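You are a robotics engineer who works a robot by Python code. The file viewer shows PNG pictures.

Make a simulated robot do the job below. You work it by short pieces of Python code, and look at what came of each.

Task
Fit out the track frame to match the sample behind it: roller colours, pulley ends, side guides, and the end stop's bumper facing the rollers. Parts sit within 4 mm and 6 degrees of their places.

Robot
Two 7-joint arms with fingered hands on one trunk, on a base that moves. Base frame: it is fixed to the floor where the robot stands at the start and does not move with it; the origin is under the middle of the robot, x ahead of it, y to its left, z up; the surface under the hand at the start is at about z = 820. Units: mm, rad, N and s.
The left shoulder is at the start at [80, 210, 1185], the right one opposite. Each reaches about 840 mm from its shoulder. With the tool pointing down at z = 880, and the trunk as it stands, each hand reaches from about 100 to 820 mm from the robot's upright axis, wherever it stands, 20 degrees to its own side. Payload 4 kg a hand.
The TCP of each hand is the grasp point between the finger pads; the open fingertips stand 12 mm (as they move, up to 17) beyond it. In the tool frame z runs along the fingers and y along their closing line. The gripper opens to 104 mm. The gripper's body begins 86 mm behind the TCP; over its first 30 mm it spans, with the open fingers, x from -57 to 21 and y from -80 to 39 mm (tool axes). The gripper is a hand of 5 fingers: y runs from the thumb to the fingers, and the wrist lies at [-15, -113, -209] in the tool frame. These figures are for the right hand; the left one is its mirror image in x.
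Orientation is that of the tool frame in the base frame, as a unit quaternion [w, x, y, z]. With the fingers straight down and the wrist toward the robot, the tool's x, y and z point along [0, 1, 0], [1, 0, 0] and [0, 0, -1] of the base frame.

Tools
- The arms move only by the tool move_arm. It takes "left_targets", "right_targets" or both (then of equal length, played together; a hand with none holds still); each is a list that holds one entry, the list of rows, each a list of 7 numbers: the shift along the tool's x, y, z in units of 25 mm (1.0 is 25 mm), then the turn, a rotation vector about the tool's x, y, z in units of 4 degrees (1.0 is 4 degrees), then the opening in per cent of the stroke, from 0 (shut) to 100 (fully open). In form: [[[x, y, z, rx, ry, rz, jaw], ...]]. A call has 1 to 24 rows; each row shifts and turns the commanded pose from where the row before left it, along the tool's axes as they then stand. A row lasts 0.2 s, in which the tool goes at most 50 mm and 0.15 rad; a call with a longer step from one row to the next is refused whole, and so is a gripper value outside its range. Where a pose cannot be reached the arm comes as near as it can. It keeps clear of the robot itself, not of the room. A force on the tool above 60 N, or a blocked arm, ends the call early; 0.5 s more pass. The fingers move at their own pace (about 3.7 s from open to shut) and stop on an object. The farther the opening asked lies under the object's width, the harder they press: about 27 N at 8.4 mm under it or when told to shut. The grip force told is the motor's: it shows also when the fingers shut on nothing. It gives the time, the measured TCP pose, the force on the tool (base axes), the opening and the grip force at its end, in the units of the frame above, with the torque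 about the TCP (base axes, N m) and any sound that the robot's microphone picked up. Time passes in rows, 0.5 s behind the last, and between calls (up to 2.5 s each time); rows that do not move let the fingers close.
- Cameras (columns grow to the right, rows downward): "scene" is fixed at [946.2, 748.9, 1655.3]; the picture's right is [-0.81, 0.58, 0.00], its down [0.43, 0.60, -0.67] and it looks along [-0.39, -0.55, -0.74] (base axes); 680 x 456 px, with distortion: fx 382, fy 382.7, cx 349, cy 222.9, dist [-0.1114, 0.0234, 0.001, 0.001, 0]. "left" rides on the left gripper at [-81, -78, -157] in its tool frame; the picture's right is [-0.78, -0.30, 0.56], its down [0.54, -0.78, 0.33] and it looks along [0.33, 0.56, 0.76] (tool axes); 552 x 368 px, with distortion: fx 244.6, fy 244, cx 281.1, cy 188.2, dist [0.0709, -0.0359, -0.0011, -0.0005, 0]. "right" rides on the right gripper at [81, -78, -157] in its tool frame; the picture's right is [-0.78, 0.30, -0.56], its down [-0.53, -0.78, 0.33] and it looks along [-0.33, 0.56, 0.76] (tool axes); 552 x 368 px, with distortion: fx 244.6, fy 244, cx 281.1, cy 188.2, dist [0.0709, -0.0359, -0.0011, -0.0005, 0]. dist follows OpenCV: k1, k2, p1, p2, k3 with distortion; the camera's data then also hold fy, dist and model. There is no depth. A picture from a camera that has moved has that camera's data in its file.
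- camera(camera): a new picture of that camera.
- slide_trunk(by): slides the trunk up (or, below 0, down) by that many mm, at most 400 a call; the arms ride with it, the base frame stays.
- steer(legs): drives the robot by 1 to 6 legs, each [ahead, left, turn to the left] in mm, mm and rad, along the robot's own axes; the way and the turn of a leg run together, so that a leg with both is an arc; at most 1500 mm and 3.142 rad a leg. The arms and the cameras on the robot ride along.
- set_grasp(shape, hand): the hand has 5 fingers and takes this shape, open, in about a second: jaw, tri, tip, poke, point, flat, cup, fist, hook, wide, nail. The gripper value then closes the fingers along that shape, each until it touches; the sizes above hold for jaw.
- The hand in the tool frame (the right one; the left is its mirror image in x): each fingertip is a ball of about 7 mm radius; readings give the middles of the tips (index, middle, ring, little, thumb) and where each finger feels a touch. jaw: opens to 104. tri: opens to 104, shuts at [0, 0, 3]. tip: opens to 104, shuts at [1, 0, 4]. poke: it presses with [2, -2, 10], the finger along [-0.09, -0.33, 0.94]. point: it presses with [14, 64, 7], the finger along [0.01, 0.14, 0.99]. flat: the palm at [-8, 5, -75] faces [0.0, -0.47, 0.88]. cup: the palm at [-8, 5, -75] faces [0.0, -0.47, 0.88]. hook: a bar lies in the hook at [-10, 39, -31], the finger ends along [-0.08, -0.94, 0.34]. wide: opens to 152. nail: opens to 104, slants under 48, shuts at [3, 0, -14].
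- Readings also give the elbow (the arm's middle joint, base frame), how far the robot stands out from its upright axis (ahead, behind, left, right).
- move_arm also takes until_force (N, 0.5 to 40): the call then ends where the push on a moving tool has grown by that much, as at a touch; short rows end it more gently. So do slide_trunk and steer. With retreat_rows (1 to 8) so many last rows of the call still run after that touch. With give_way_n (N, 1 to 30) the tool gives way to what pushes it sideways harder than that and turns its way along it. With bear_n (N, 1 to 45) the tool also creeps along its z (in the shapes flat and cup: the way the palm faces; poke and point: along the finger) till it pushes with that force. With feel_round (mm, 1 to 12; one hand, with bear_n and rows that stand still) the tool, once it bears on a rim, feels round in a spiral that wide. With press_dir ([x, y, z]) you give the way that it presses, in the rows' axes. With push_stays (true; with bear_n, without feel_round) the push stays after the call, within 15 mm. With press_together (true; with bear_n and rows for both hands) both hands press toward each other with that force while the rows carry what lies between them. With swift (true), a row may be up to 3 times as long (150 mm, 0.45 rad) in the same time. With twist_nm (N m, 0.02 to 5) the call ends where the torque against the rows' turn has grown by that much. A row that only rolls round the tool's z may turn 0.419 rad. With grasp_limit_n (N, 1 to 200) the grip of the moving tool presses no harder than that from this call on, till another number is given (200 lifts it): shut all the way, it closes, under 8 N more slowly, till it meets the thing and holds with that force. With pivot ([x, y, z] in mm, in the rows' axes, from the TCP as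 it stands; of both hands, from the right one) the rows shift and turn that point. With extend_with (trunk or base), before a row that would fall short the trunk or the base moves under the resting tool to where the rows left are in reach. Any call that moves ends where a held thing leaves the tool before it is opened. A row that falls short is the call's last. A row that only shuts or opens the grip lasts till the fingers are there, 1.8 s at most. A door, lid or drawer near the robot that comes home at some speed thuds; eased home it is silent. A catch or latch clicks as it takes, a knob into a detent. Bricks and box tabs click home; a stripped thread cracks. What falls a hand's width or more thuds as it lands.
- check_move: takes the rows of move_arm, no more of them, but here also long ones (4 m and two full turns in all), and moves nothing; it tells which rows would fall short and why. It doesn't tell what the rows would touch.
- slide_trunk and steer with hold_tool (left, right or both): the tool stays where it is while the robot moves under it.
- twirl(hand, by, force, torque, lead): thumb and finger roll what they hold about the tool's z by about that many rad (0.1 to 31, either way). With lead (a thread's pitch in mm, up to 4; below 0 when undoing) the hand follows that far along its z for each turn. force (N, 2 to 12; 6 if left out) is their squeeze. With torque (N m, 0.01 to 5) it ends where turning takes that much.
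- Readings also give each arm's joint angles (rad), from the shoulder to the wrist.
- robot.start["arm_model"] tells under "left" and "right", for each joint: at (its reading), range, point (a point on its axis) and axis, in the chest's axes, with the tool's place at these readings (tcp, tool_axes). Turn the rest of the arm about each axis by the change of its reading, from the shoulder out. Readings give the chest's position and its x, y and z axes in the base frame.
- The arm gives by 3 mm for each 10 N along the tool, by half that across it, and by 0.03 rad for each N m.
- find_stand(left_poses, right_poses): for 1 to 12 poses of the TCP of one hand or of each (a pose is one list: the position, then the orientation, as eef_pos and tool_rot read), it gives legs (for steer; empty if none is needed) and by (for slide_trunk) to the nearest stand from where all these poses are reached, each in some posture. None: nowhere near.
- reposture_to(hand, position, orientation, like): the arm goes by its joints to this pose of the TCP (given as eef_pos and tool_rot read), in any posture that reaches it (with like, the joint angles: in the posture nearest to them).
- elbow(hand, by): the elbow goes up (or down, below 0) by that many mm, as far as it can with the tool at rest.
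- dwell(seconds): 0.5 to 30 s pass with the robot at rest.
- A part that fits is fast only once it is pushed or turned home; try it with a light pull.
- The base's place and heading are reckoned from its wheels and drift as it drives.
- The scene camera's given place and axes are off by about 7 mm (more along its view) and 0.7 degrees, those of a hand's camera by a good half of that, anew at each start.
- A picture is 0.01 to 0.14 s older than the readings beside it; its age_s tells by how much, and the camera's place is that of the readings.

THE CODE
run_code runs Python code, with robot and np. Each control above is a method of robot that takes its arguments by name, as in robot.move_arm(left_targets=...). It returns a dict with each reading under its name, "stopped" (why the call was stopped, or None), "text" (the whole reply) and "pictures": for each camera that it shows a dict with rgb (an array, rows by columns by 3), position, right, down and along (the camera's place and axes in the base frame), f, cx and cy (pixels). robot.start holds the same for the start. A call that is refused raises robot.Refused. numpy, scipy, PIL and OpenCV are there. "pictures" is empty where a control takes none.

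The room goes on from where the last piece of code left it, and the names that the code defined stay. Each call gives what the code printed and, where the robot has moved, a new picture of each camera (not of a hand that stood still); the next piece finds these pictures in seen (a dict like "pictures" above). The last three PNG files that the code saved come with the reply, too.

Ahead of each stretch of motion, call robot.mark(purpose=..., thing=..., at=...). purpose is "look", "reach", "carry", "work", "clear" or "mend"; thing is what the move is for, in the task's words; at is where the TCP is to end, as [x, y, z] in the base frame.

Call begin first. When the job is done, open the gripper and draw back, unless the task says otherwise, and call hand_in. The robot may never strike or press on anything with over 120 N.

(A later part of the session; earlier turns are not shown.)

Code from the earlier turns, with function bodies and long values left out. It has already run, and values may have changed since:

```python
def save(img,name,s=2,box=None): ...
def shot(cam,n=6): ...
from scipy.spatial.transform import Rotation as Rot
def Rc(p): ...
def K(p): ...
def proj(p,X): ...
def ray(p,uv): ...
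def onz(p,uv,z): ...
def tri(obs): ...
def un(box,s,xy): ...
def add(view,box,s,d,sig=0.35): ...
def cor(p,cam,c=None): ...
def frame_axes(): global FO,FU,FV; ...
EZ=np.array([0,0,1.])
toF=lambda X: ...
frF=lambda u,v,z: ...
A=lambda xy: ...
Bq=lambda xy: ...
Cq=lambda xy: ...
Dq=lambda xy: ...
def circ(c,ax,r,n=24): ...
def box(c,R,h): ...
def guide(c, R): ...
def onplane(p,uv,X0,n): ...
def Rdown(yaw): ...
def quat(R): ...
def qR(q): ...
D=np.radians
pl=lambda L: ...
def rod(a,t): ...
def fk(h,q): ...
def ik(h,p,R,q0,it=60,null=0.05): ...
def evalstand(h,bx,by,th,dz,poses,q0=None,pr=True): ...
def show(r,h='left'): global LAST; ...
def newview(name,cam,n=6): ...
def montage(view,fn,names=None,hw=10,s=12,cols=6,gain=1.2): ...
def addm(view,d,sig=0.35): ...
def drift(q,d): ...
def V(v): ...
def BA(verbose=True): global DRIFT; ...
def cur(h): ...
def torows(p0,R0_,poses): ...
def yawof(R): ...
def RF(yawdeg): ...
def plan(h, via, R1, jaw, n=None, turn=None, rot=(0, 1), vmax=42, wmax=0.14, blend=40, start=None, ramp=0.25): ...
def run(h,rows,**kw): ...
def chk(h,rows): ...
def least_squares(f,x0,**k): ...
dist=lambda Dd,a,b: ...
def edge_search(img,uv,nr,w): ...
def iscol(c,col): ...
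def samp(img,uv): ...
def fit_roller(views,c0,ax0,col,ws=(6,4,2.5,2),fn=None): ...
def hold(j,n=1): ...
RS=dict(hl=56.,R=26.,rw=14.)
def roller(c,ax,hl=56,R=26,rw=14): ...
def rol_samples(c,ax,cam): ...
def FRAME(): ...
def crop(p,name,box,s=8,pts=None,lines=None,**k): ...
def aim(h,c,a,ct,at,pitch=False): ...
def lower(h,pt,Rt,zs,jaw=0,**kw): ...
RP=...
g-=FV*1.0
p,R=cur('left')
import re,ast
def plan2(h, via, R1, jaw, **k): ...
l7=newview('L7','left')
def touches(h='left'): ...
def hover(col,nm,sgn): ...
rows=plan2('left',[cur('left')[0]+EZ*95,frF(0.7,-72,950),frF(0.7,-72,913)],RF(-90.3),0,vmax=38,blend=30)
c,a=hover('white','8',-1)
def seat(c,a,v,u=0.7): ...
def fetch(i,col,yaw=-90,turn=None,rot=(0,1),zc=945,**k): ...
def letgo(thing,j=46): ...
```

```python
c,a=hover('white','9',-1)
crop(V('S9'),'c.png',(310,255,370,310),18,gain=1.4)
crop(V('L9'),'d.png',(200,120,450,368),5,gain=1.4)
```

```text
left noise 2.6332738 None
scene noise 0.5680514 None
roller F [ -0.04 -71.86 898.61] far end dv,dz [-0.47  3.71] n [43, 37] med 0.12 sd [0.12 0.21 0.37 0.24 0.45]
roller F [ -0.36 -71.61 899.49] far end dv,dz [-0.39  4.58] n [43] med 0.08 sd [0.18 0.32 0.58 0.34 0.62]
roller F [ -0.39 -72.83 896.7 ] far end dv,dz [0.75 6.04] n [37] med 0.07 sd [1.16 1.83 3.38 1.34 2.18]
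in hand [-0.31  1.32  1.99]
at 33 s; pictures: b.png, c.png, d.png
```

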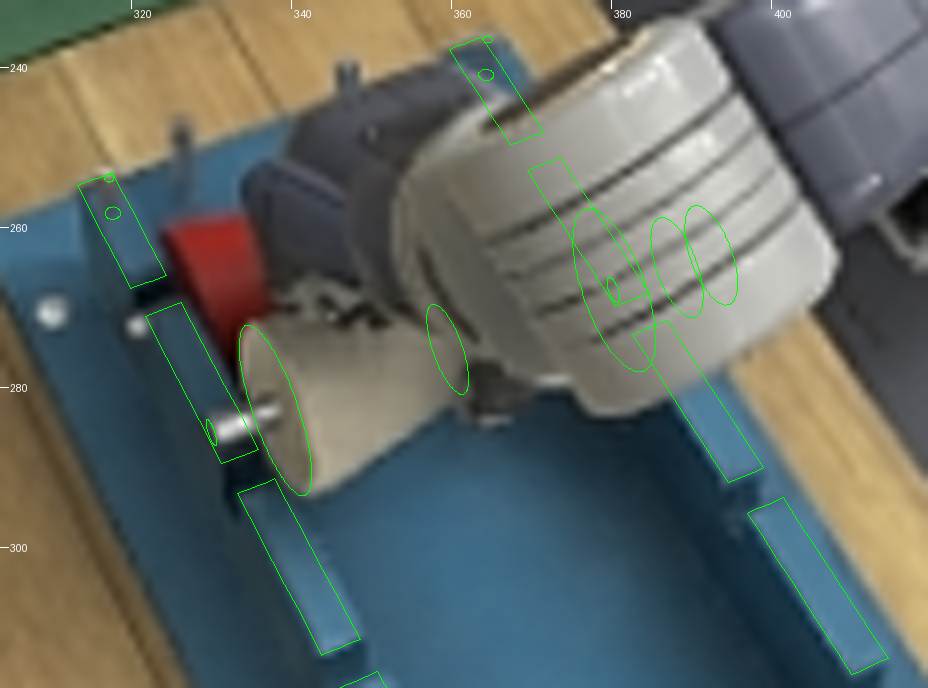

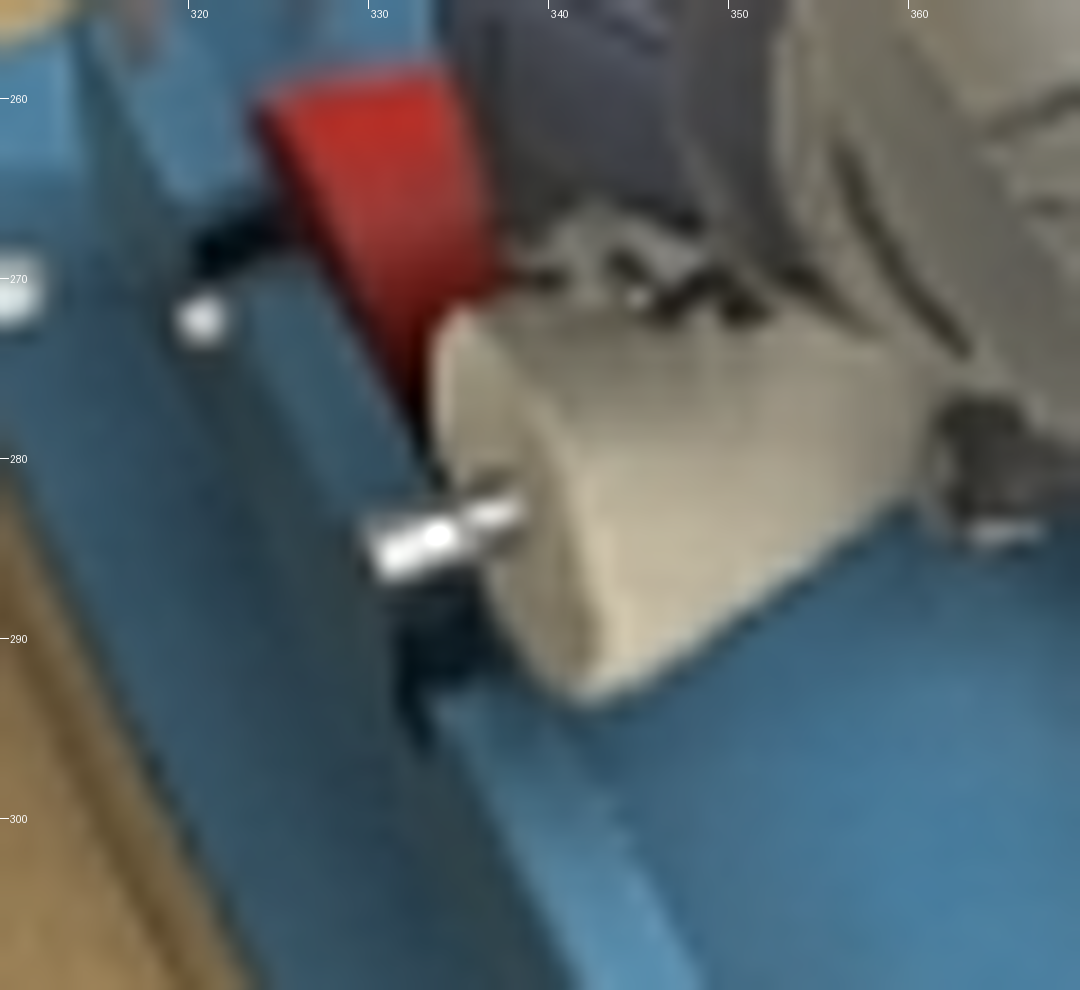

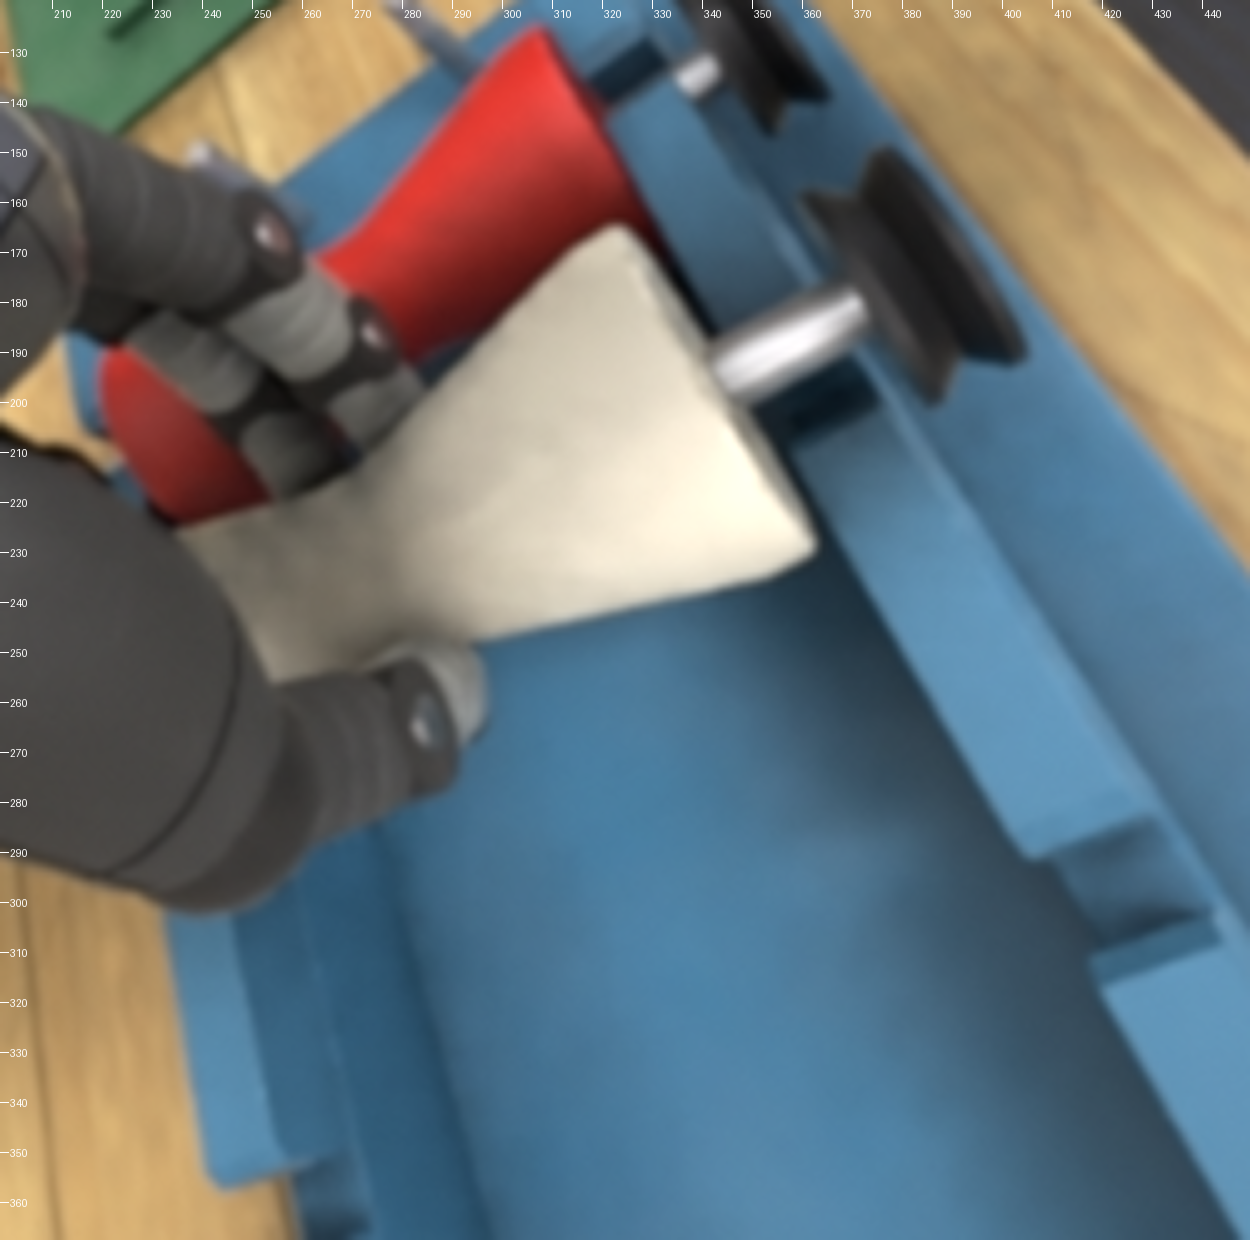

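```python
l9=V('L9')
for z in (877,879):
    print(z,[toF(onz(l9,un((200,120),5,xy),z))[:2].round(1).tolist() for xy in ((1103,990),(1243,1239),(795,460),(1222,941),(235,920),(275,1130),(165,915),(205,1160))])
for nm in('L8','L5'):
    p_=V(nm)
    v0=-72 if nm=='L8' else -141
    for u in (-58.5,58.5,73):
        X=np.array([frF(u,v0+d,878.5) for d in (35,42,50,57)]);uv=proj(p_,X);du=proj(p_,X+FU)-uv;t=proj(p_,X+FV)-uv;nr=np.c_[t[:,1],-t[:,0]];nr/=np.linalg.norm(nr,axis=1)[:,None]
        off,mx=edge_search(p_['f32'],uv,nr,4);print(nm,u,u+off/(du*nr).sum(1))
fit_roller([V('L8'),V('S8')],frF(0,-140,865),-FU,'red',ws=(3,2))
print(LAST['text'][:200])
```

```text
877 [[-57.9, 7.9], [-57.6, 31.2], [-57.8, -63.2], [-71.4, 7.4], [60.0, -41.8], [60.4, -11.6], [74.7, -48.0], [75.0, -11.8]]
879 [[-58.1, 7.9], [-57.9, 30.9], [-58.1, -62.4], [-71.5, 7.4], [58.4, -41.2], [58.8, -11.4], [72.9, -47.4], [73.2, -11.6]]
L8 -58.5 [-57.05 -57.08 -57.05 -57.09]
L8 58.5 [60.17 60.02 60.35 59.94]
L8 73 [74.25 74.36 74.35 74.34]
L5 -58.5 [-57.56 -57.5  -57.54 -57.52]
L5 58.5 [60.47 60.22 60.4  60.1 ]
L5 73 [74.58 74.67 74.66 74.62]
roller F [   0.43 -140.18  865.76] far end dv,dz [-0.91 -1.23] n [28, 16] med 0.13 sd [0.23 0.62 0.64 1.11 1.15]
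t: 33.1
left_eef_pos: [626.7, 335.6, 900.6]
left_tool_rot: [0.0, 0.996, -0.087, 0.0]
left_force: [-3.3, -0.3, 0.4]
left_moment: [-0.01, -0.05, 0.0]
left_grip_width: 26.1
left_gripper_force: 18.1
left_
at 33 s; pictures: none, as the robot has not moved
```

```python
robot.mark(purpose='carry',thing='white roller',at=frF(-0.5,-69,868).tolist())
p,R=cur('left');pt,Rt=aim('left',c,a,frF(-0.9,-70.3,864.6),FU,pitch=True)
Rh=R@Rot.from_rotvec(Rot.from_matrix(R.T@Rt).as_rotvec()/2).as_matrix()
q=lambda z,du=0:np.array([pt[0],pt[1],z])+FU*du
r=run('left',torows(p,R,[(q(902,-1),R,0),(q(902,-.8),Rh,0),(q(900,-.3),Rt,0),(q(896),Rt,0),(q(891),Rt,0),(q(887),Rt,0)]),until_force=8)
c,a=hover('white','10',-1)
```

```text
t 35.1 stop stopped in row 6 (left hand): the force on the tool changed by as much as was asked; the commanded pose now lies on the row's line, as far along as the tool got | pos [624.3 336.1 890.4] F [ -2.18 -70.47 890.4 ] yaw -89.06 tilt [-2.97 -0.29]
   force [-3.6, 1.1, 0.4] mom [-0.02, -0.07, -0.03] w 26.1 gf 18.3 tips [[-8.5, 22.2, 3.5], [7.2, 22.2, 3.3], [25.1, -3.9, -65.6], [36.5, -5.1, -69.6], [0.0, -18.4, 2.7]]
   q [1.257, 1.047, -1.243, 1.059, 1.583, -1.773, -1.768] elbow [363.8, 424.8, 1087.2] base [152.4, -5.1, -0.174] chest [151.1, -2.6, 1245.5]
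    left_touch [[-10.2, 18.0, 4.4], [9.6, 17.8, 3.2], [33.8, 12.6, -30.1], None, [-1.6, -14.4, 1.4]]
    left joints allow a turn about the tool's z of [1.396, -3.142]
    stopped in row 6 (left hand) the force on the tool changed by as much as was asked; the commanded pose now lies on the row's line, as far along as the tool got
left noise 3.4458494 None
scene noise 0.5680226 None
roller F [ -2.28 -71.58 890.37] far end dv,dz [-5.05  4.35] n [44, 31] med 0.29 sd [0.19 0.41 0.69 0.48 0.9 ]
roller F [ -1.46 -72.95 888.09] far end dv,dz [-6.59  1.93] n [44] med 0.27 sd [0.19 0.49 0.85 0.49 0.94]
roller F [ -1.3  -71.29 888.74] far end dv,dz [ 1.52 20.65] n [31] med 0.11 sd [1.33 1.9  3.49 2.03 3.13]
in hand [-0.12  1.11  0.04]
at 35 s; pictures: scene, left, a.png, b.png
```

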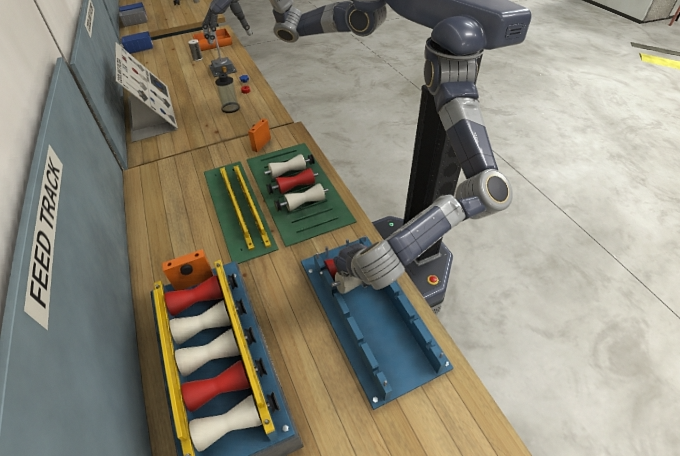

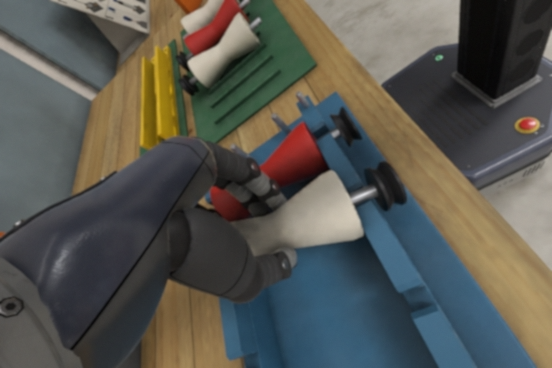

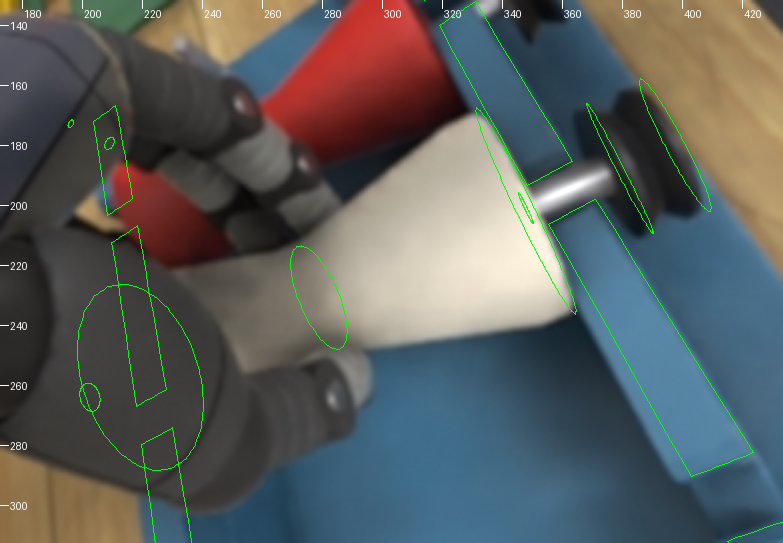

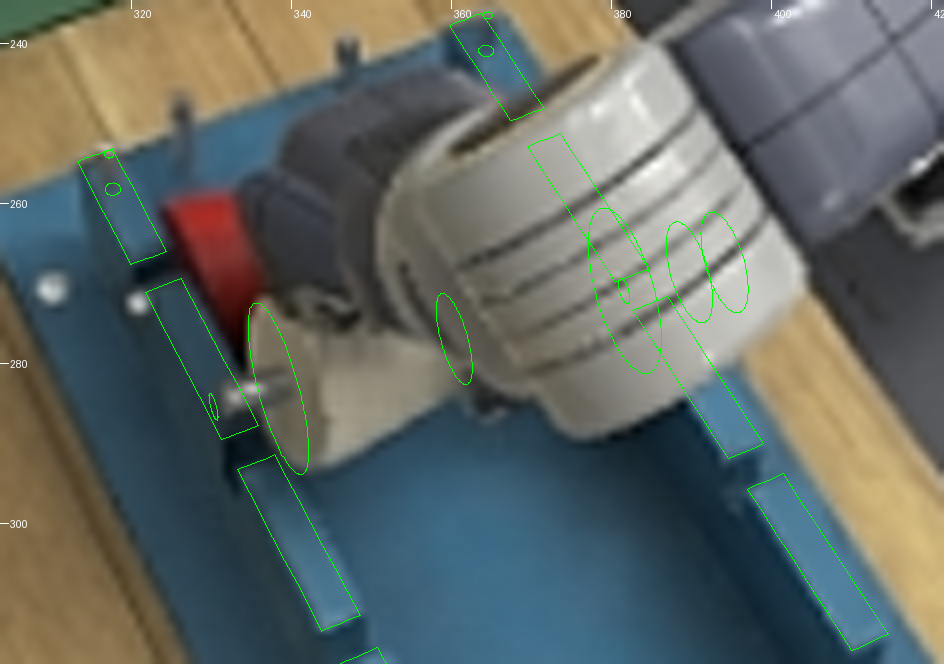

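```python
p,R=cur('left');l10,s10=V('L10'),V('S10')
a0=-(FU*np.cos(D(17))+EZ*np.sin(D(17)))
c,a=fit_roller([l10,s10],frF(-1.5,-71.5,888.5),a0,'white',fn=['a.png','b.png'])
print('pitch',np.degrees(np.arcsin(-a[2])))
for hl in (55.5,56,56.5,57):
    RS['hl']=hl;print(hl)
    fit_roller([V('R0')],*RP[3],'white',ws=(2,2));fit_roller([V('R1')],*RP[4],'white',ws=(2,2));fit_roller([V('L2')],*RP[1],'white',ws=(2,2))
RS['hl']=56.
# wall edges in the first scene picture
s0=V('S0')
for z in (878,881):
  out=[]
  for u in (-72,-58,58,72):
    X=np.array([frF(u,v+d,z) for v in (-105,-35,35,105) for d in (-18,-9,0,9,18)]);uv=proj(s0,X);du=proj(s0,X+FU)-uv;t=proj(s0,X+FV)-uv;nr=np.c_[t[:,1],-t[:,0]];nr/=np.linalg.norm(nr,axis=1)[:,None]
    off,mx=edge_search(s0['f32'],uv,nr,2);out.append((np.median((u+off/(du*nr).sum(1)).reshape(4,5),axis=1).round(1),round(np.median(mx))))
  print(z,out)
crop(l10,'c.png',(190,80,450,368),5,gain=1.4)
```

```text
roller F [ -1.35 -69.53 894.44] far end dv,dz [ 1.45 16.98] n [45, 29] med 0.18 sd [0.15 0.18 0.35 0.42 0.76]
pitch 14.910873497503736
55.5
roller F [   8.23 -586.81  855.77] far end dv,dz [ 0.5  -2.09] n [98] med 0.07 sd [0.24 0.12 0.69 0.18 0.82]
roller F [   8.99 -665.28  859.19] far end dv,dz [-0.21  1.29] n [99] med 0.11 sd [0.18 0.1  0.78 0.14 0.99]
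roller F [   7.87 -422.8   855.07] far end dv,dz [-0.33  0.44] n [82] med 0.19 sd [0.16 0.28 0.39 0.4  0.57]
56
roller F [   9.11 -586.27  852.97] far end dv,dz [ 0.52 -2.37] n [99] med 0.07 sd [0.23 0.12 0.67 0.18 0.81]
roller F [   9.08 -664.89  855.68] far end dv,dz [-0.17  1.05] n [99] med 0.07 sd [0.18 0.1  0.71 0.14 0.94]
roller F [   8.57 -423.79  853.63] far end dv,dz [-0.43  0.16] n [82] med 0.16 sd [0.16 0.26 0.36 0.39 0.55]
56.5
roller F [  10.   -585.73  850.18] far end dv,dz [ 0.65 -2.78] n [97] med 0.10 sd [0.23 0.12 0.69 0.19 0.81]
roller F [   9.15 -664.49  852.17] far end dv,dz [-0.13  0.72] n [99] med 0.08 sd [0.18 0.1  0.69 0.14 0.94]
roller F [   9.27 -424.82  852.15] far end dv,dz [-0.6  -0.14] n [81] med 0.13 sd [0.15 0.24 0.33 0.37 0.53]
57
roller F [  10.9  -585.19  847.38] far end dv,dz [ 0.73 -3.31] n [97] med 0.13 sd [0.24 0.13 0.75 0.19 0.84]
roller F [   9.2  -664.06  848.5 ] far end dv,dz [-0.08  0.27] n [99] med 0.14 sd [0.19 0.1  0.72 0.14 0.96]
roller F [   9.99 -425.85  850.64] far end dv,dz [-0.7  -0.48] n [81] med 0.15 sd [0.14 0.23 0.32 0.36 0.51]
878 [(array([-75.7, -74.8, -76.9, -76.7]), 0), (array([-59.7, -59.5, -59.6, -59.5]), 106), (array([57.3, 57.4, 57.3, 57.4]), 29), (array([71.4, 71.5, 71.4, 71.5]), 98)]
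881 [(array([-77.1, -77. , -76.7, -76.6]), 0), (array([-58.5, -58.3, -58.3, -58.4]), 108), (array([58. , 58.2, 58.1, 58. ]), 32), (array([72. , 72.2, 72.2, 72.3]), 99)]
at 35 s; pictures: a.png, b.png, c.png
```

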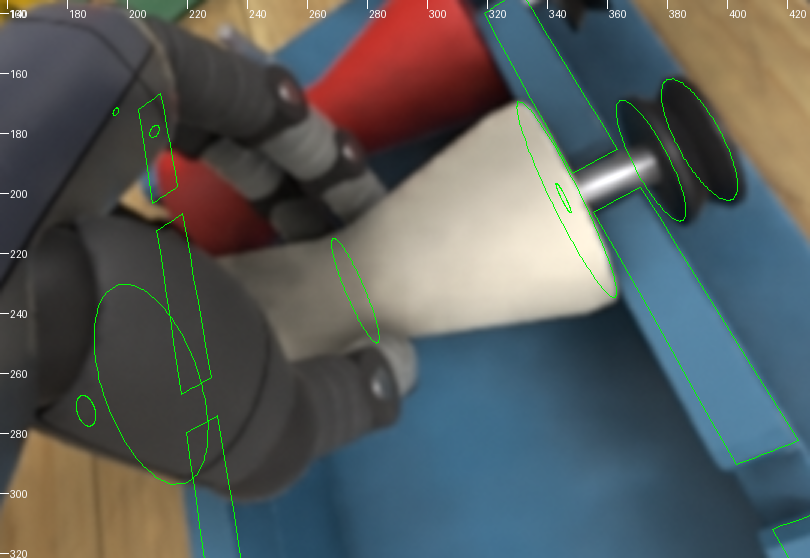

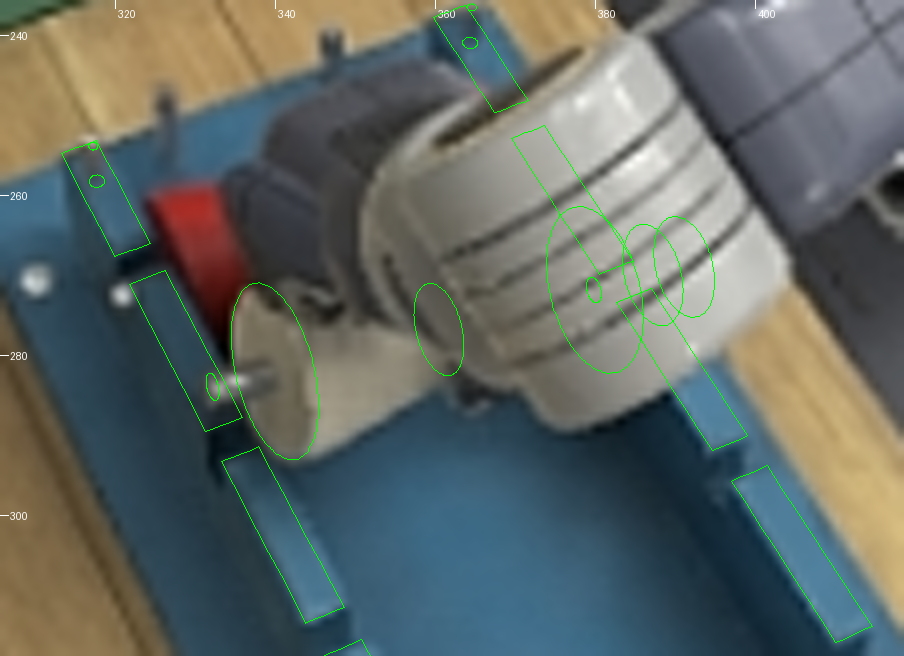

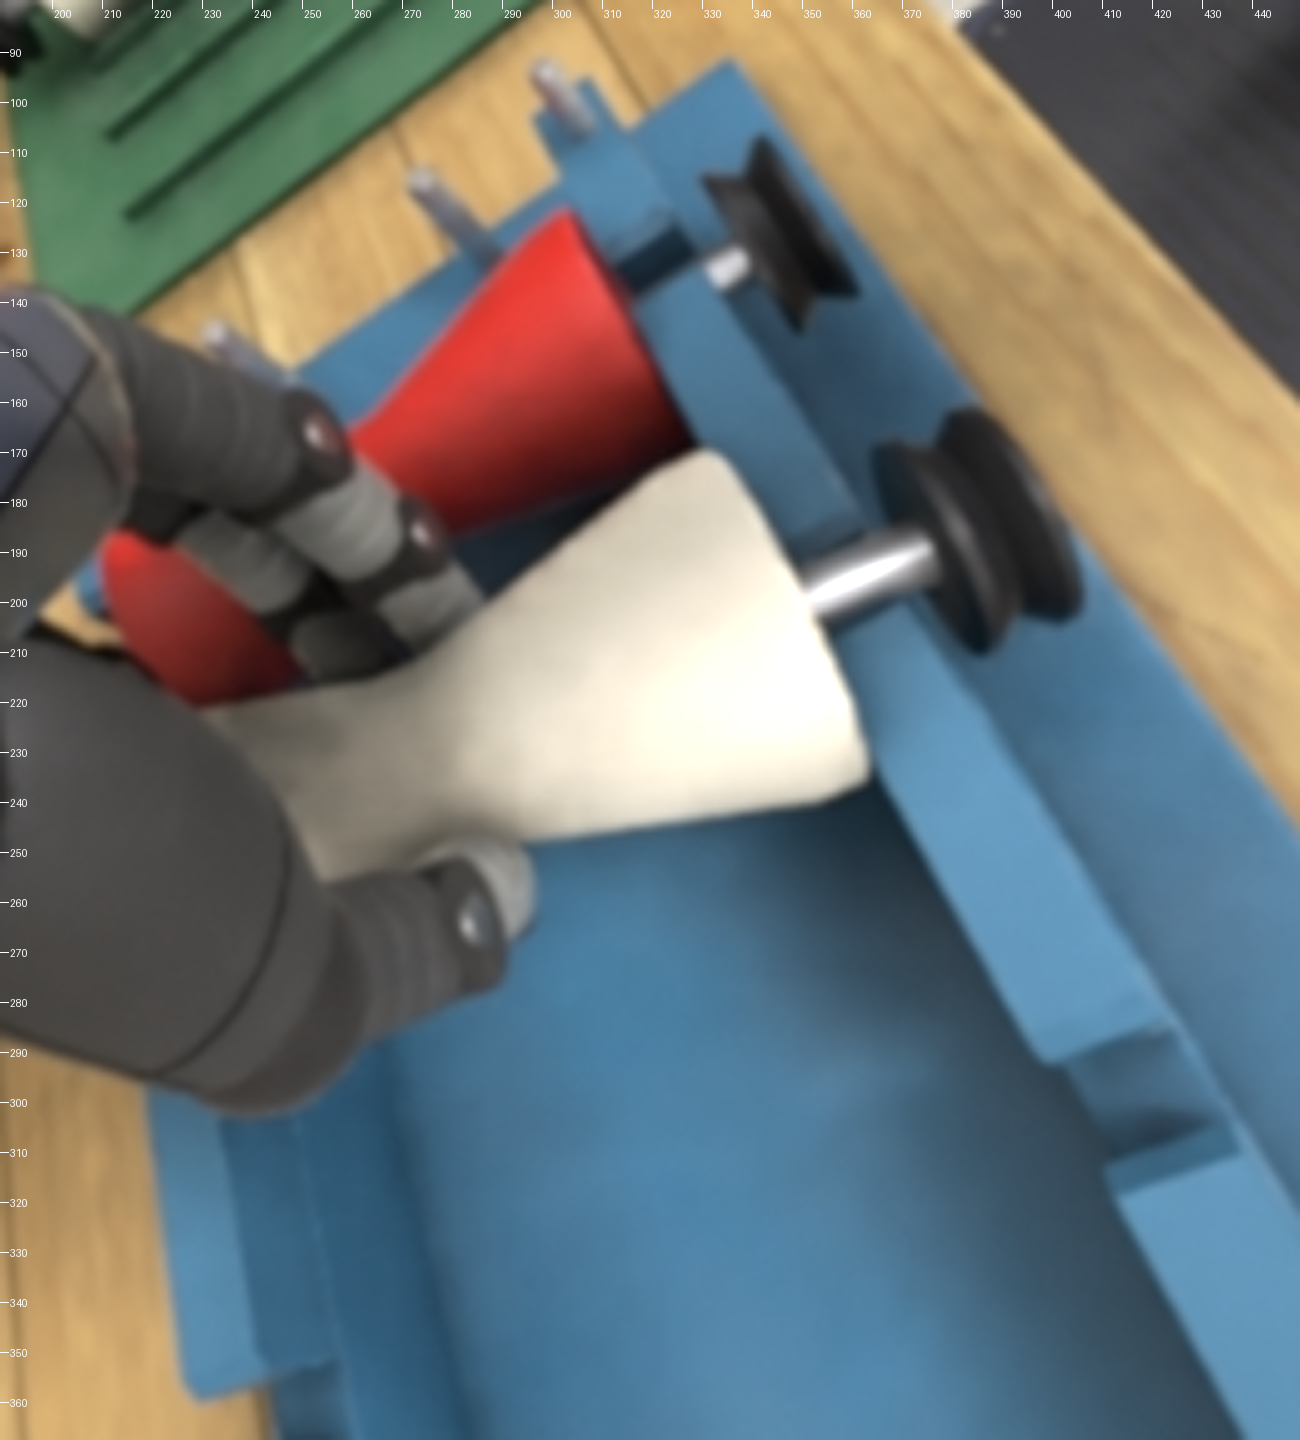

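```python
ZW=880.5
def FRAME():
    L=[];e=[-190,-148,-132,-78,-62,-8,8,62,78,132,148,190]
    for u in (-65,65):
        for i in range(0,12,2): L.append([frF(u+a,b,ZW) for a,b in ((-7,e[i]),(7,e[i]),(7,e[i+1]),(-7,e[i+1]),(-7,e[i]))])
        for v in (-175,175): L+=[circ(frF(u,v,ZW),EZ,3,10),circ(frF(u,v,ZW+18),EZ,2,10)]
    return L
p,R=cur('left')
poses=[(frF(u,-70,z),rod(FV,D(t))@R,0) for u,z,t in ((-2,895,0),(-2,900,3),(-1.8,905,7),(-1.5,909,11),(-1.2,912,14),(-1,913.5,16))]
print(poses[-1][1][:,2]@FU)
chk('left',torows(p,R,poses+[(frF(-1,-70,868),poses[-1][1],0)]))
```

```text
-0.3250230464518989
7 every row is in reach
left fingertips at the last pose, as now bent (base frame): [[616.0, 317.0, 866.0], [632.0, 314.0, 861.0], [674.0, 333.0, 922.0], [687.0, 332.0, 921.0], [631.0, 356.0, 865.0]]
at 35 s; pictures: scene
```

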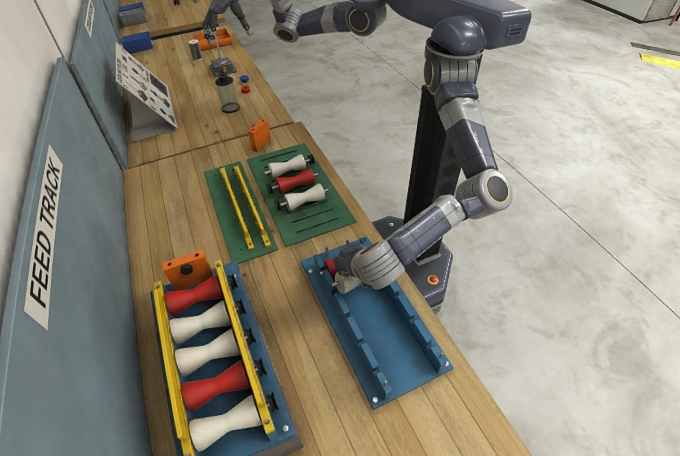

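```python
robot.mark(purpose='mend',thing='white roller',at=frF(-1,-70,868).tolist())
r=run('left',torows(p,R,poses))
def hover(col,nm,a0=None,off=(0,0,2.5)):
    p,R=cur('left');l=newview('L'+nm,'left');s=newview('S'+nm,'scene',3)
    c,a=fit_roller([l,s],p+R@np.array(off),-FU if a0 is None else a0,col,fn=['a.png','b.png'])
    c1,a1=fit_roller([l],c,a,col,ws=(3,2));fit_roller([s],c,a,col,ws=(2,2))
    print('in hand',R.T@(c-p));walls(l,toF(p)[1],-np.sign(R[:,1]@FV));return c,a
def walls(p_,v0,sg=1):
    for u in (-72,-58,58,72):
        X=np.array([frF(u,v0+sg*d,ZW) for d in (35,42,50,57)]);uv=proj(p_,X);du=proj(p_,X+FU)-uv;t=proj(p_,X+FV)-uv;nr=np.c_[t[:,1],-t[:,0]];nr/=np.linalg.norm(nr,axis=1)[:,None]
        off,mx=edge_search(p_['f32'],uv,nr,4);print('wall',u,u+off/(du*nr).sum(1),mx.round())
c,a=hover('white','11',off=(0,1,1))
```

```text
t 37.4 stop None | pos [630.1 337.4 912. ] F [  3.3  -68.17 912.  ] yaw -89.23 tilt [-18.63   0.03]
   force [0.5, 0.1, -2.9] mom [-0.02, -0.02, 0.02] w 25.8 gf 17.8 tips [[-7.6, 22.0, 4.4], [8.2, 22.3, 4.4], [25.1, -3.9, -65.6], [36.5, -5.1, -69.6], [1.4, -19.7, 1.4]]
   q [1.038, 1.162, -1.243, 0.778, 1.618, -1.943, -1.674] elbow [423.7, 410.3, 1116.5] base [152.3, -5.2, -0.174] chest [153.2, -4.3, 1245.9]
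    left_touch [[-8.4, 18.6, 4.2], [10.0, 17.8, 2.9], None, None, [0.7, -14.3, 1.9]]
    left joints allow a turn about the tool's z of [0.524, -4.538]
left noise 6.023621 None
scene noise 0.5683448 None
roller F [  4.34 -67.54 912.75] far end dv,dz [ 0.12 -9.17] n [46, 12] med 0.16 sd [0.23 0.15 0.31 0.35 0.66]
roller F [  4.14 -67.86 912.06] far end dv,dz [ -0.61 -10.67] n [48] med 0.09 sd [0.08 0.28 0.58 0.31 0.59]
roller F [  8.6  -68.59 911.73] far end dv,dz [ 1.37 -7.62] n [10] med 0.16 sd [1.46 1.96 3.6  1.61 2.69]
in hand [ 0.75 -0.62 -1.04]
wall -72 [-70.17 -70.21 -70.19 -70.13] [21. 21. 22. 24.]
wall -58 [-56.06 -55.99 -56.05 -56.03] [73. 67. 68. 65.]
wall 58 [59.56 59.67 59.44 59.58] [19. 20. 23. 24.]
wall 72 [74.05 74.   74.06 74.31] [35. 36. 34. 35.]
at 37 s; pictures: scene, left, a.png, b.png
```

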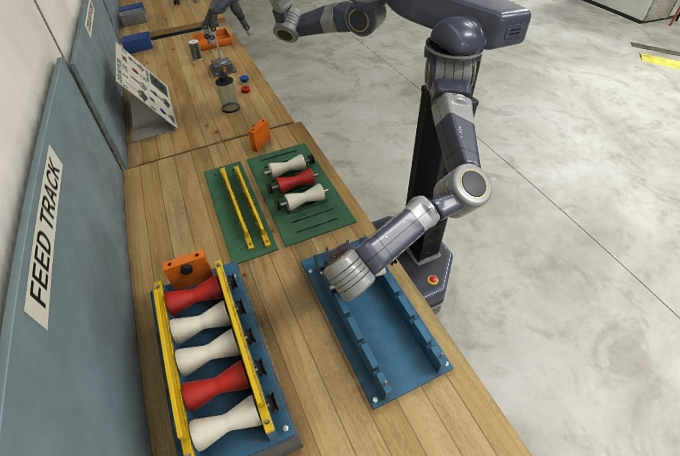

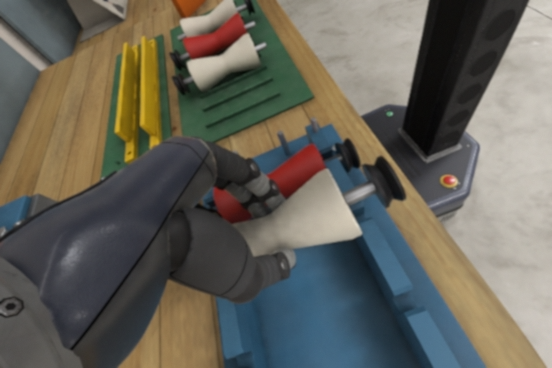

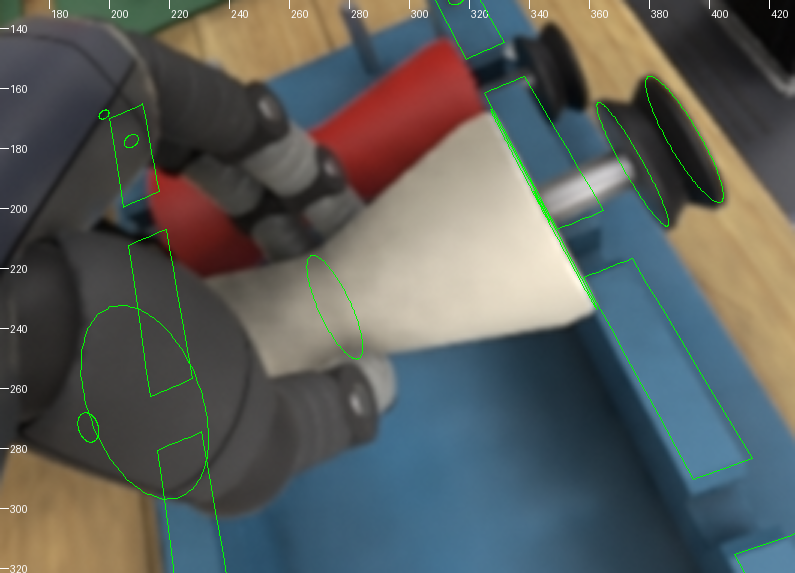

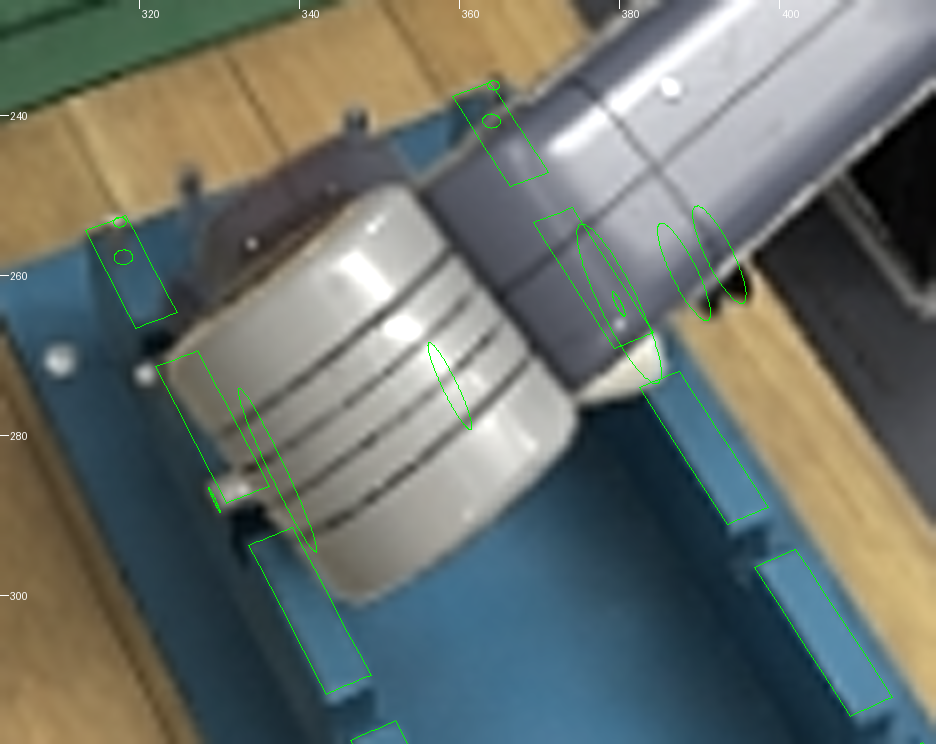

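```python
def cmdpose(h):
    # commanded pose, estimated from check_move's fingertip predictions (nothing moves)
    p,R=cur(h);T0=np.array(LAST[h+'_fingertips']);A_=[];B_=[]
    for d in ([0,0,0],[3.013,0,-2.01],[-3.027,0,-2.02],[0.01,3.033,-2.03],[0.02,-3.007,-2.005]):
        t=robot.check_move(**{h+'_targets':[[d+[0,0,0,0]]]})['text']
        B_.append(np.array(ast.literal_eval(re.search(r'\(base frame\): (\[\[.*\]\])',t).group(1))));A_.append(T0+np.array(d)*25)
    A_=np.vstack(A_);B_=np.vstack(B_);Q,rs=Rot.align_vectors(B_-B_.mean(0),A_-A_.mean(0));Q=Q.as_matrix();pc=B_.mean(0)-Q@A_.mean(0)
    e=pc-p;w=np.degrees(Rot.from_matrix(Q@R.T).as_rotvec())
    print('cmd-meas F',np.array([e@FU,e@FV,e[2]]),'rot',np.array([w@FU,w@FV,w[2]]),'rs %.2f'%(rs/5));return pc,Q
cmdpose('left')
montage('L11','a.png',names=['gp_nr_top','ep_n_top','ep_f_top','f_nr','m1_nl','m1_fl','m2_nl','g1_l','g2_l','m2_fl','m2_fr','m2_nr'])
```

```text
cmd-meas F [-0.8  -1.16  0.87] rot [-0.37  0.08  0.17] rs 0.87
at 37 s; pictures: scene, a.png
```

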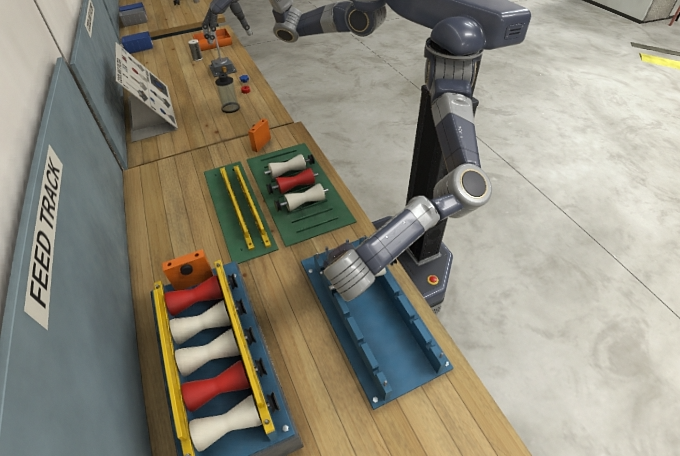

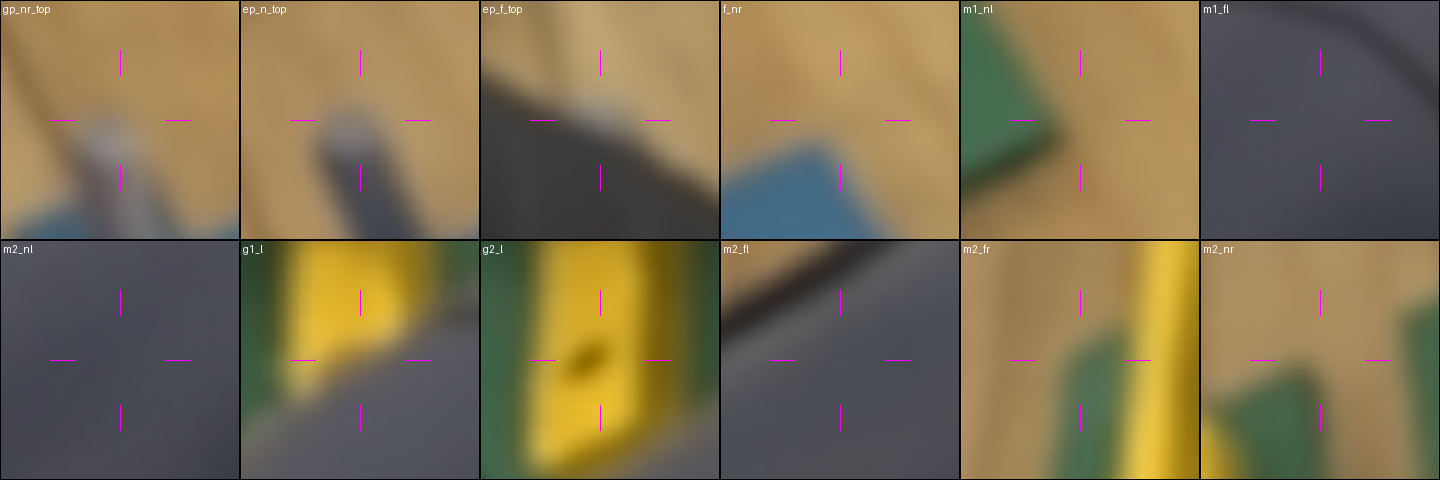

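```python
addm('L11',dict(gp_nr_top=(106,139),ep_n_top=(348,131),f_nr=(827,134),m1_nl=(1065,137),g2_l=(587,361),m2_nr=(1311,362)),0.4)
p,R=cur('left')
seq=[(-.6,-.3,909,-3),(-1.2,-.6,905,-5.5),(-1.5,-.6,901,-7),(-1.7,-.6,896,-8),(-1.8,-.6,891,-8.3)]+[(-1.8,-.6,z,-8.3) for z in (886,881,876,872,869,866,863.5,861)]
robot.mark(purpose='carry',thing='white roller',at=frF(1,-69,865).tolist())
r=run('left',torows(p,R,[(np.array([p[0],p[1],z])+FU*du+FV*dv,rod(FV,D(t))@R,0) for du,dv,z,t in seq]),until_force=5)
cmdpose('left')
c,a=hover('white','12',off=(0,0,0))
```

```text
t 40.6 stop stopped in row 13 (left hand): the force on the tool changed by as much as was asked; the commanded pose now lies on the row's line, as far along as the tool got | pos [626.4 335.8 865.8] F [ -0.06 -70.4  865.8 ] yaw -89.21 tilt [-10.87  -0.24]
   force [0.5, -0.4, -1.4] mom [0.04, -0.04, 0.02] w 25.8 gf 18.2 tips [[-7.6, 22.0, 4.4], [8.2, 22.3, 4.4], [25.1, -3.9, -65.6], [36.5, -5.1, -69.6], [0.3, -19.5, 1.4]]
   q [1.133, 1.059, -1.26, 0.866, 1.567, -1.806, -1.778] elbow [395.9, 416.0, 1093.9] base [152.4, -5.2, -0.174] chest [153.1, -4.4, 1246.4]
    left_touch [[-9.0, 18.0, 4.3], [10.4, 17.2, 3.6], None, None, [-0.7, -14.3, 1.9]]
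    left joints allow a turn about the tool's z of [1.222, -3.142]
    stopped in row 13 (left hand) the force on the tool changed by as much as was asked; the commanded pose now lies on the row's line, as far along as the tool got
cmd-meas F [0.8  0.54 0.48] rot [-0.04 -0.19  0.13] rs 0.84
left noise 2.2501493 None
scene noise 0.56826866 None
roller F [ -0.48 -69.48 867.06] far end dv,dz [0.08 2.84] n [49, 12] med 0.25 sd [0.2  0.21 0.44 0.36 0.77]
roller F [ -1.36 -68.91 867.2 ] far end dv,dz [-0.07  0.19] n [46] med 0.08 sd [0.28 0.18 0.34 0.34 0.89]
roller F [ -2.09 -69.95 867.03] far end dv,dz [-0.06  0.92] n [10] med 0.07 sd [1.66 2.02 3.56 2.81 4.25]
in hand [-0.63 -0.92 -1.16]
wall -72 [-72.55 -72.55 -72.49 -72.53] [40. 36. 33. 30.]
wall -58 [-58.21 -58.29 -58.28 -58.31] [84. 75. 63. 70.]
wall 58 [57.28 57.13 57.38 57.35] [19. 21. 30. 24.]
wall 72 [71.47 71.4  71.43 71.39] [38. 47. 43. 56.]
at 41 s; pictures: scene, left, a.png, b.png
```

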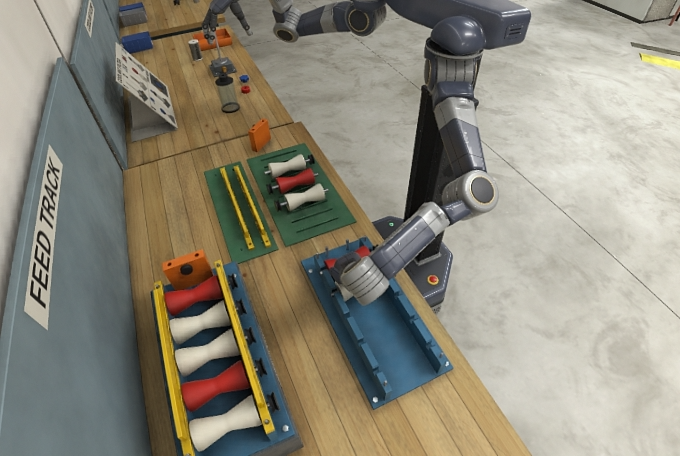

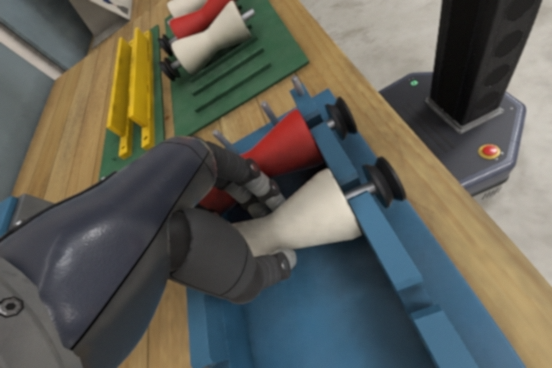

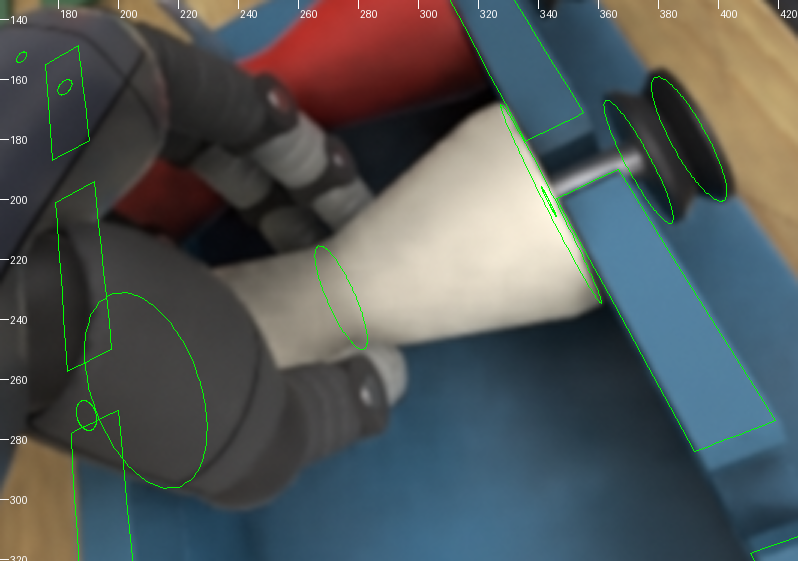

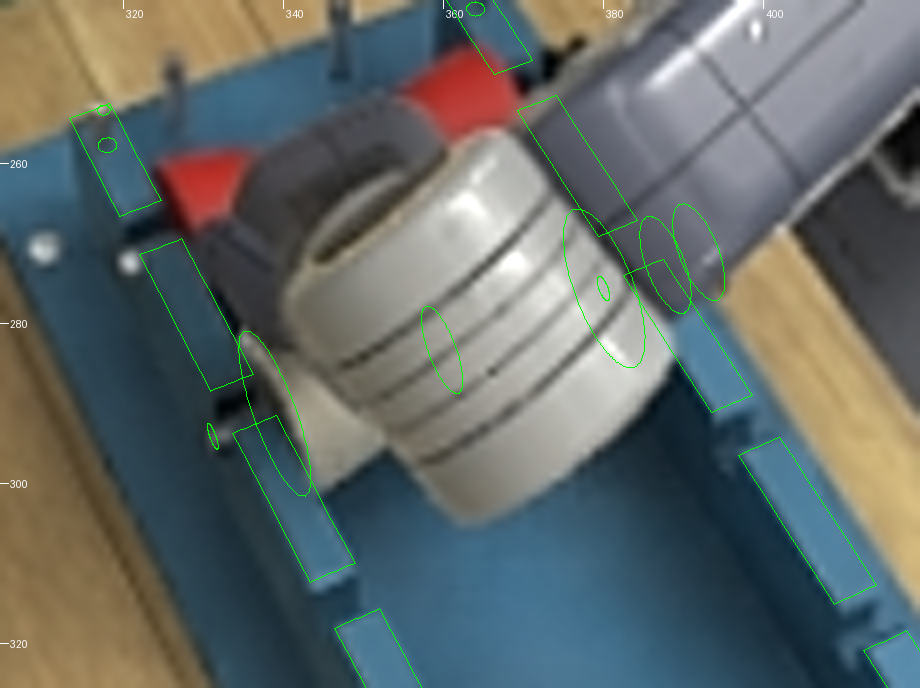

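```python
def plan2(h,via,R1,jaw,**k):
    stt=cmdpose(h);rows=plan(h,via,R1,jaw,start=stt,**k)
    P=[];p,R=stt
    for w in rows:
        p=p+R@np.array(w[:3])*25;R=R@Rot.from_rotvec(D(np.array(w[3:6])*4)).as_matrix();P.append((p,R,jaw))
    rr=rows if len(rows)<=24 else torows(*stt,P[::-1][::2][::-1])
    t=robot.check_move(**{h+'_targets':[rr]})['text'];print(len(rows),t.split('\n')[0][:400])
    assert 'every row is in reach' in t, t
    T=np.array(ast.literal_eval(re.search(r'\(base frame\): (\[\[.*\]\])',t).group(1)))
    e=(T-(p+np.array(LAST[h+'_fingertips'])@R.T)).mean(0);print('end offset',e)
    d=np.array([np.linalg.norm(np.array(v)[:2]-stt[0][:2]) for v in via]);via=[np.array(v,float)-e*min(1,a/max(d[-1],100)) for v,a in zip(via,d)]
    return plan(h,via,R1,jaw,start=stt,**k)
letgo('white roller')
fetch(3,'white',rot=(.08,.7))
l=newview('L13','left');fit_roller([l],*RP[3],'white');cmdpose('left')
s=newview('S13','scene',3);fit_roller([s],frF(0,-70,866),-FU,'white',fn=['a.png'])
```

```text
t 42.1 stop None | pos [626.  336.6 865.6] F [ -0.6  -69.68 865.6 ] yaw -89.20 tilt [-10.98  -0.25]
   force [0.4, 0.3, -0.4] mom [0.0, 0.0, -0.02] w 47.2 gf 0.1 tips [[-8.1, 30.3, 3.8], [8.5, 30.7, 4.5], [25.8, -7.2, -56.0], [37.2, -8.3, -61.2], [0.1, -32.0, 3.5]]
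   q [1.131, 1.059, -1.26, 0.862, 1.567, -1.806, -1.78] elbow [395.7, 412.5, 1090.9] base [152.4, -5.2, -0.174] chest [152.9, -4.5, 1246.4]
    left_mean force [0.28, -0.02, 0.12]
    right_mean force [-0.11, -0.24, 0.11]
    left joints allow a turn about the tool's z of [1.222, -3.142]
cmd-meas F [ 1.31 -0.29  0.75] rot [ 0.15 -0.45  0.15] rs 0.68
19 every row is in reach
end offset [-0.59  0.25  0.82]
t 46.9 stop None | pos [ 543.9 -174.8  855.3] F [   8.46 -587.55  855.3 ] yaw -89.86 tilt [-0.21 -0.25]
   force [-0.8, -0.2, -0.3] mom [0.0, -0.02, -0.02] w 48.5 gf 0.2 tips [[-8.0, 32.2, 3.6], [8.9, 32.1, 4.0], [25.8, -7.1, -54.9], [37.2, -8.3, -61.2], [0.1, -32.0, 3.5]]
   q [0.236, 0.908, -1.422, 1.36, 1.244, -0.997, -0.606] elbow [496.1, 227.6, 1055.3] base [152.4, -5.2, -0.174] chest [153.3, -5.2, 1244.7]
    left joints allow a turn about the tool's z of [2.094, -3.665]
left noise 4.1224613 None
roller F [   8.02 -585.23  854.65] far end dv,dz [-0.35 -0.44] n [51] med 0.09 sd [0.13 0.3  0.54 0.33 0.66]
cmd-meas F [0.63 0.98 0.01] rot [ 0.3  -0.08 -0.18] rs 0.66
scene noise 0.5674015 None
roller F [ -1.77 -71.6  863.6 ] far end dv,dz [-0.07 -0.29] n [74] med 0.09 sd [1.37 1.42 2.83 1.02 1.74]
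at 47 s; pictures: scene, left, a.png
```

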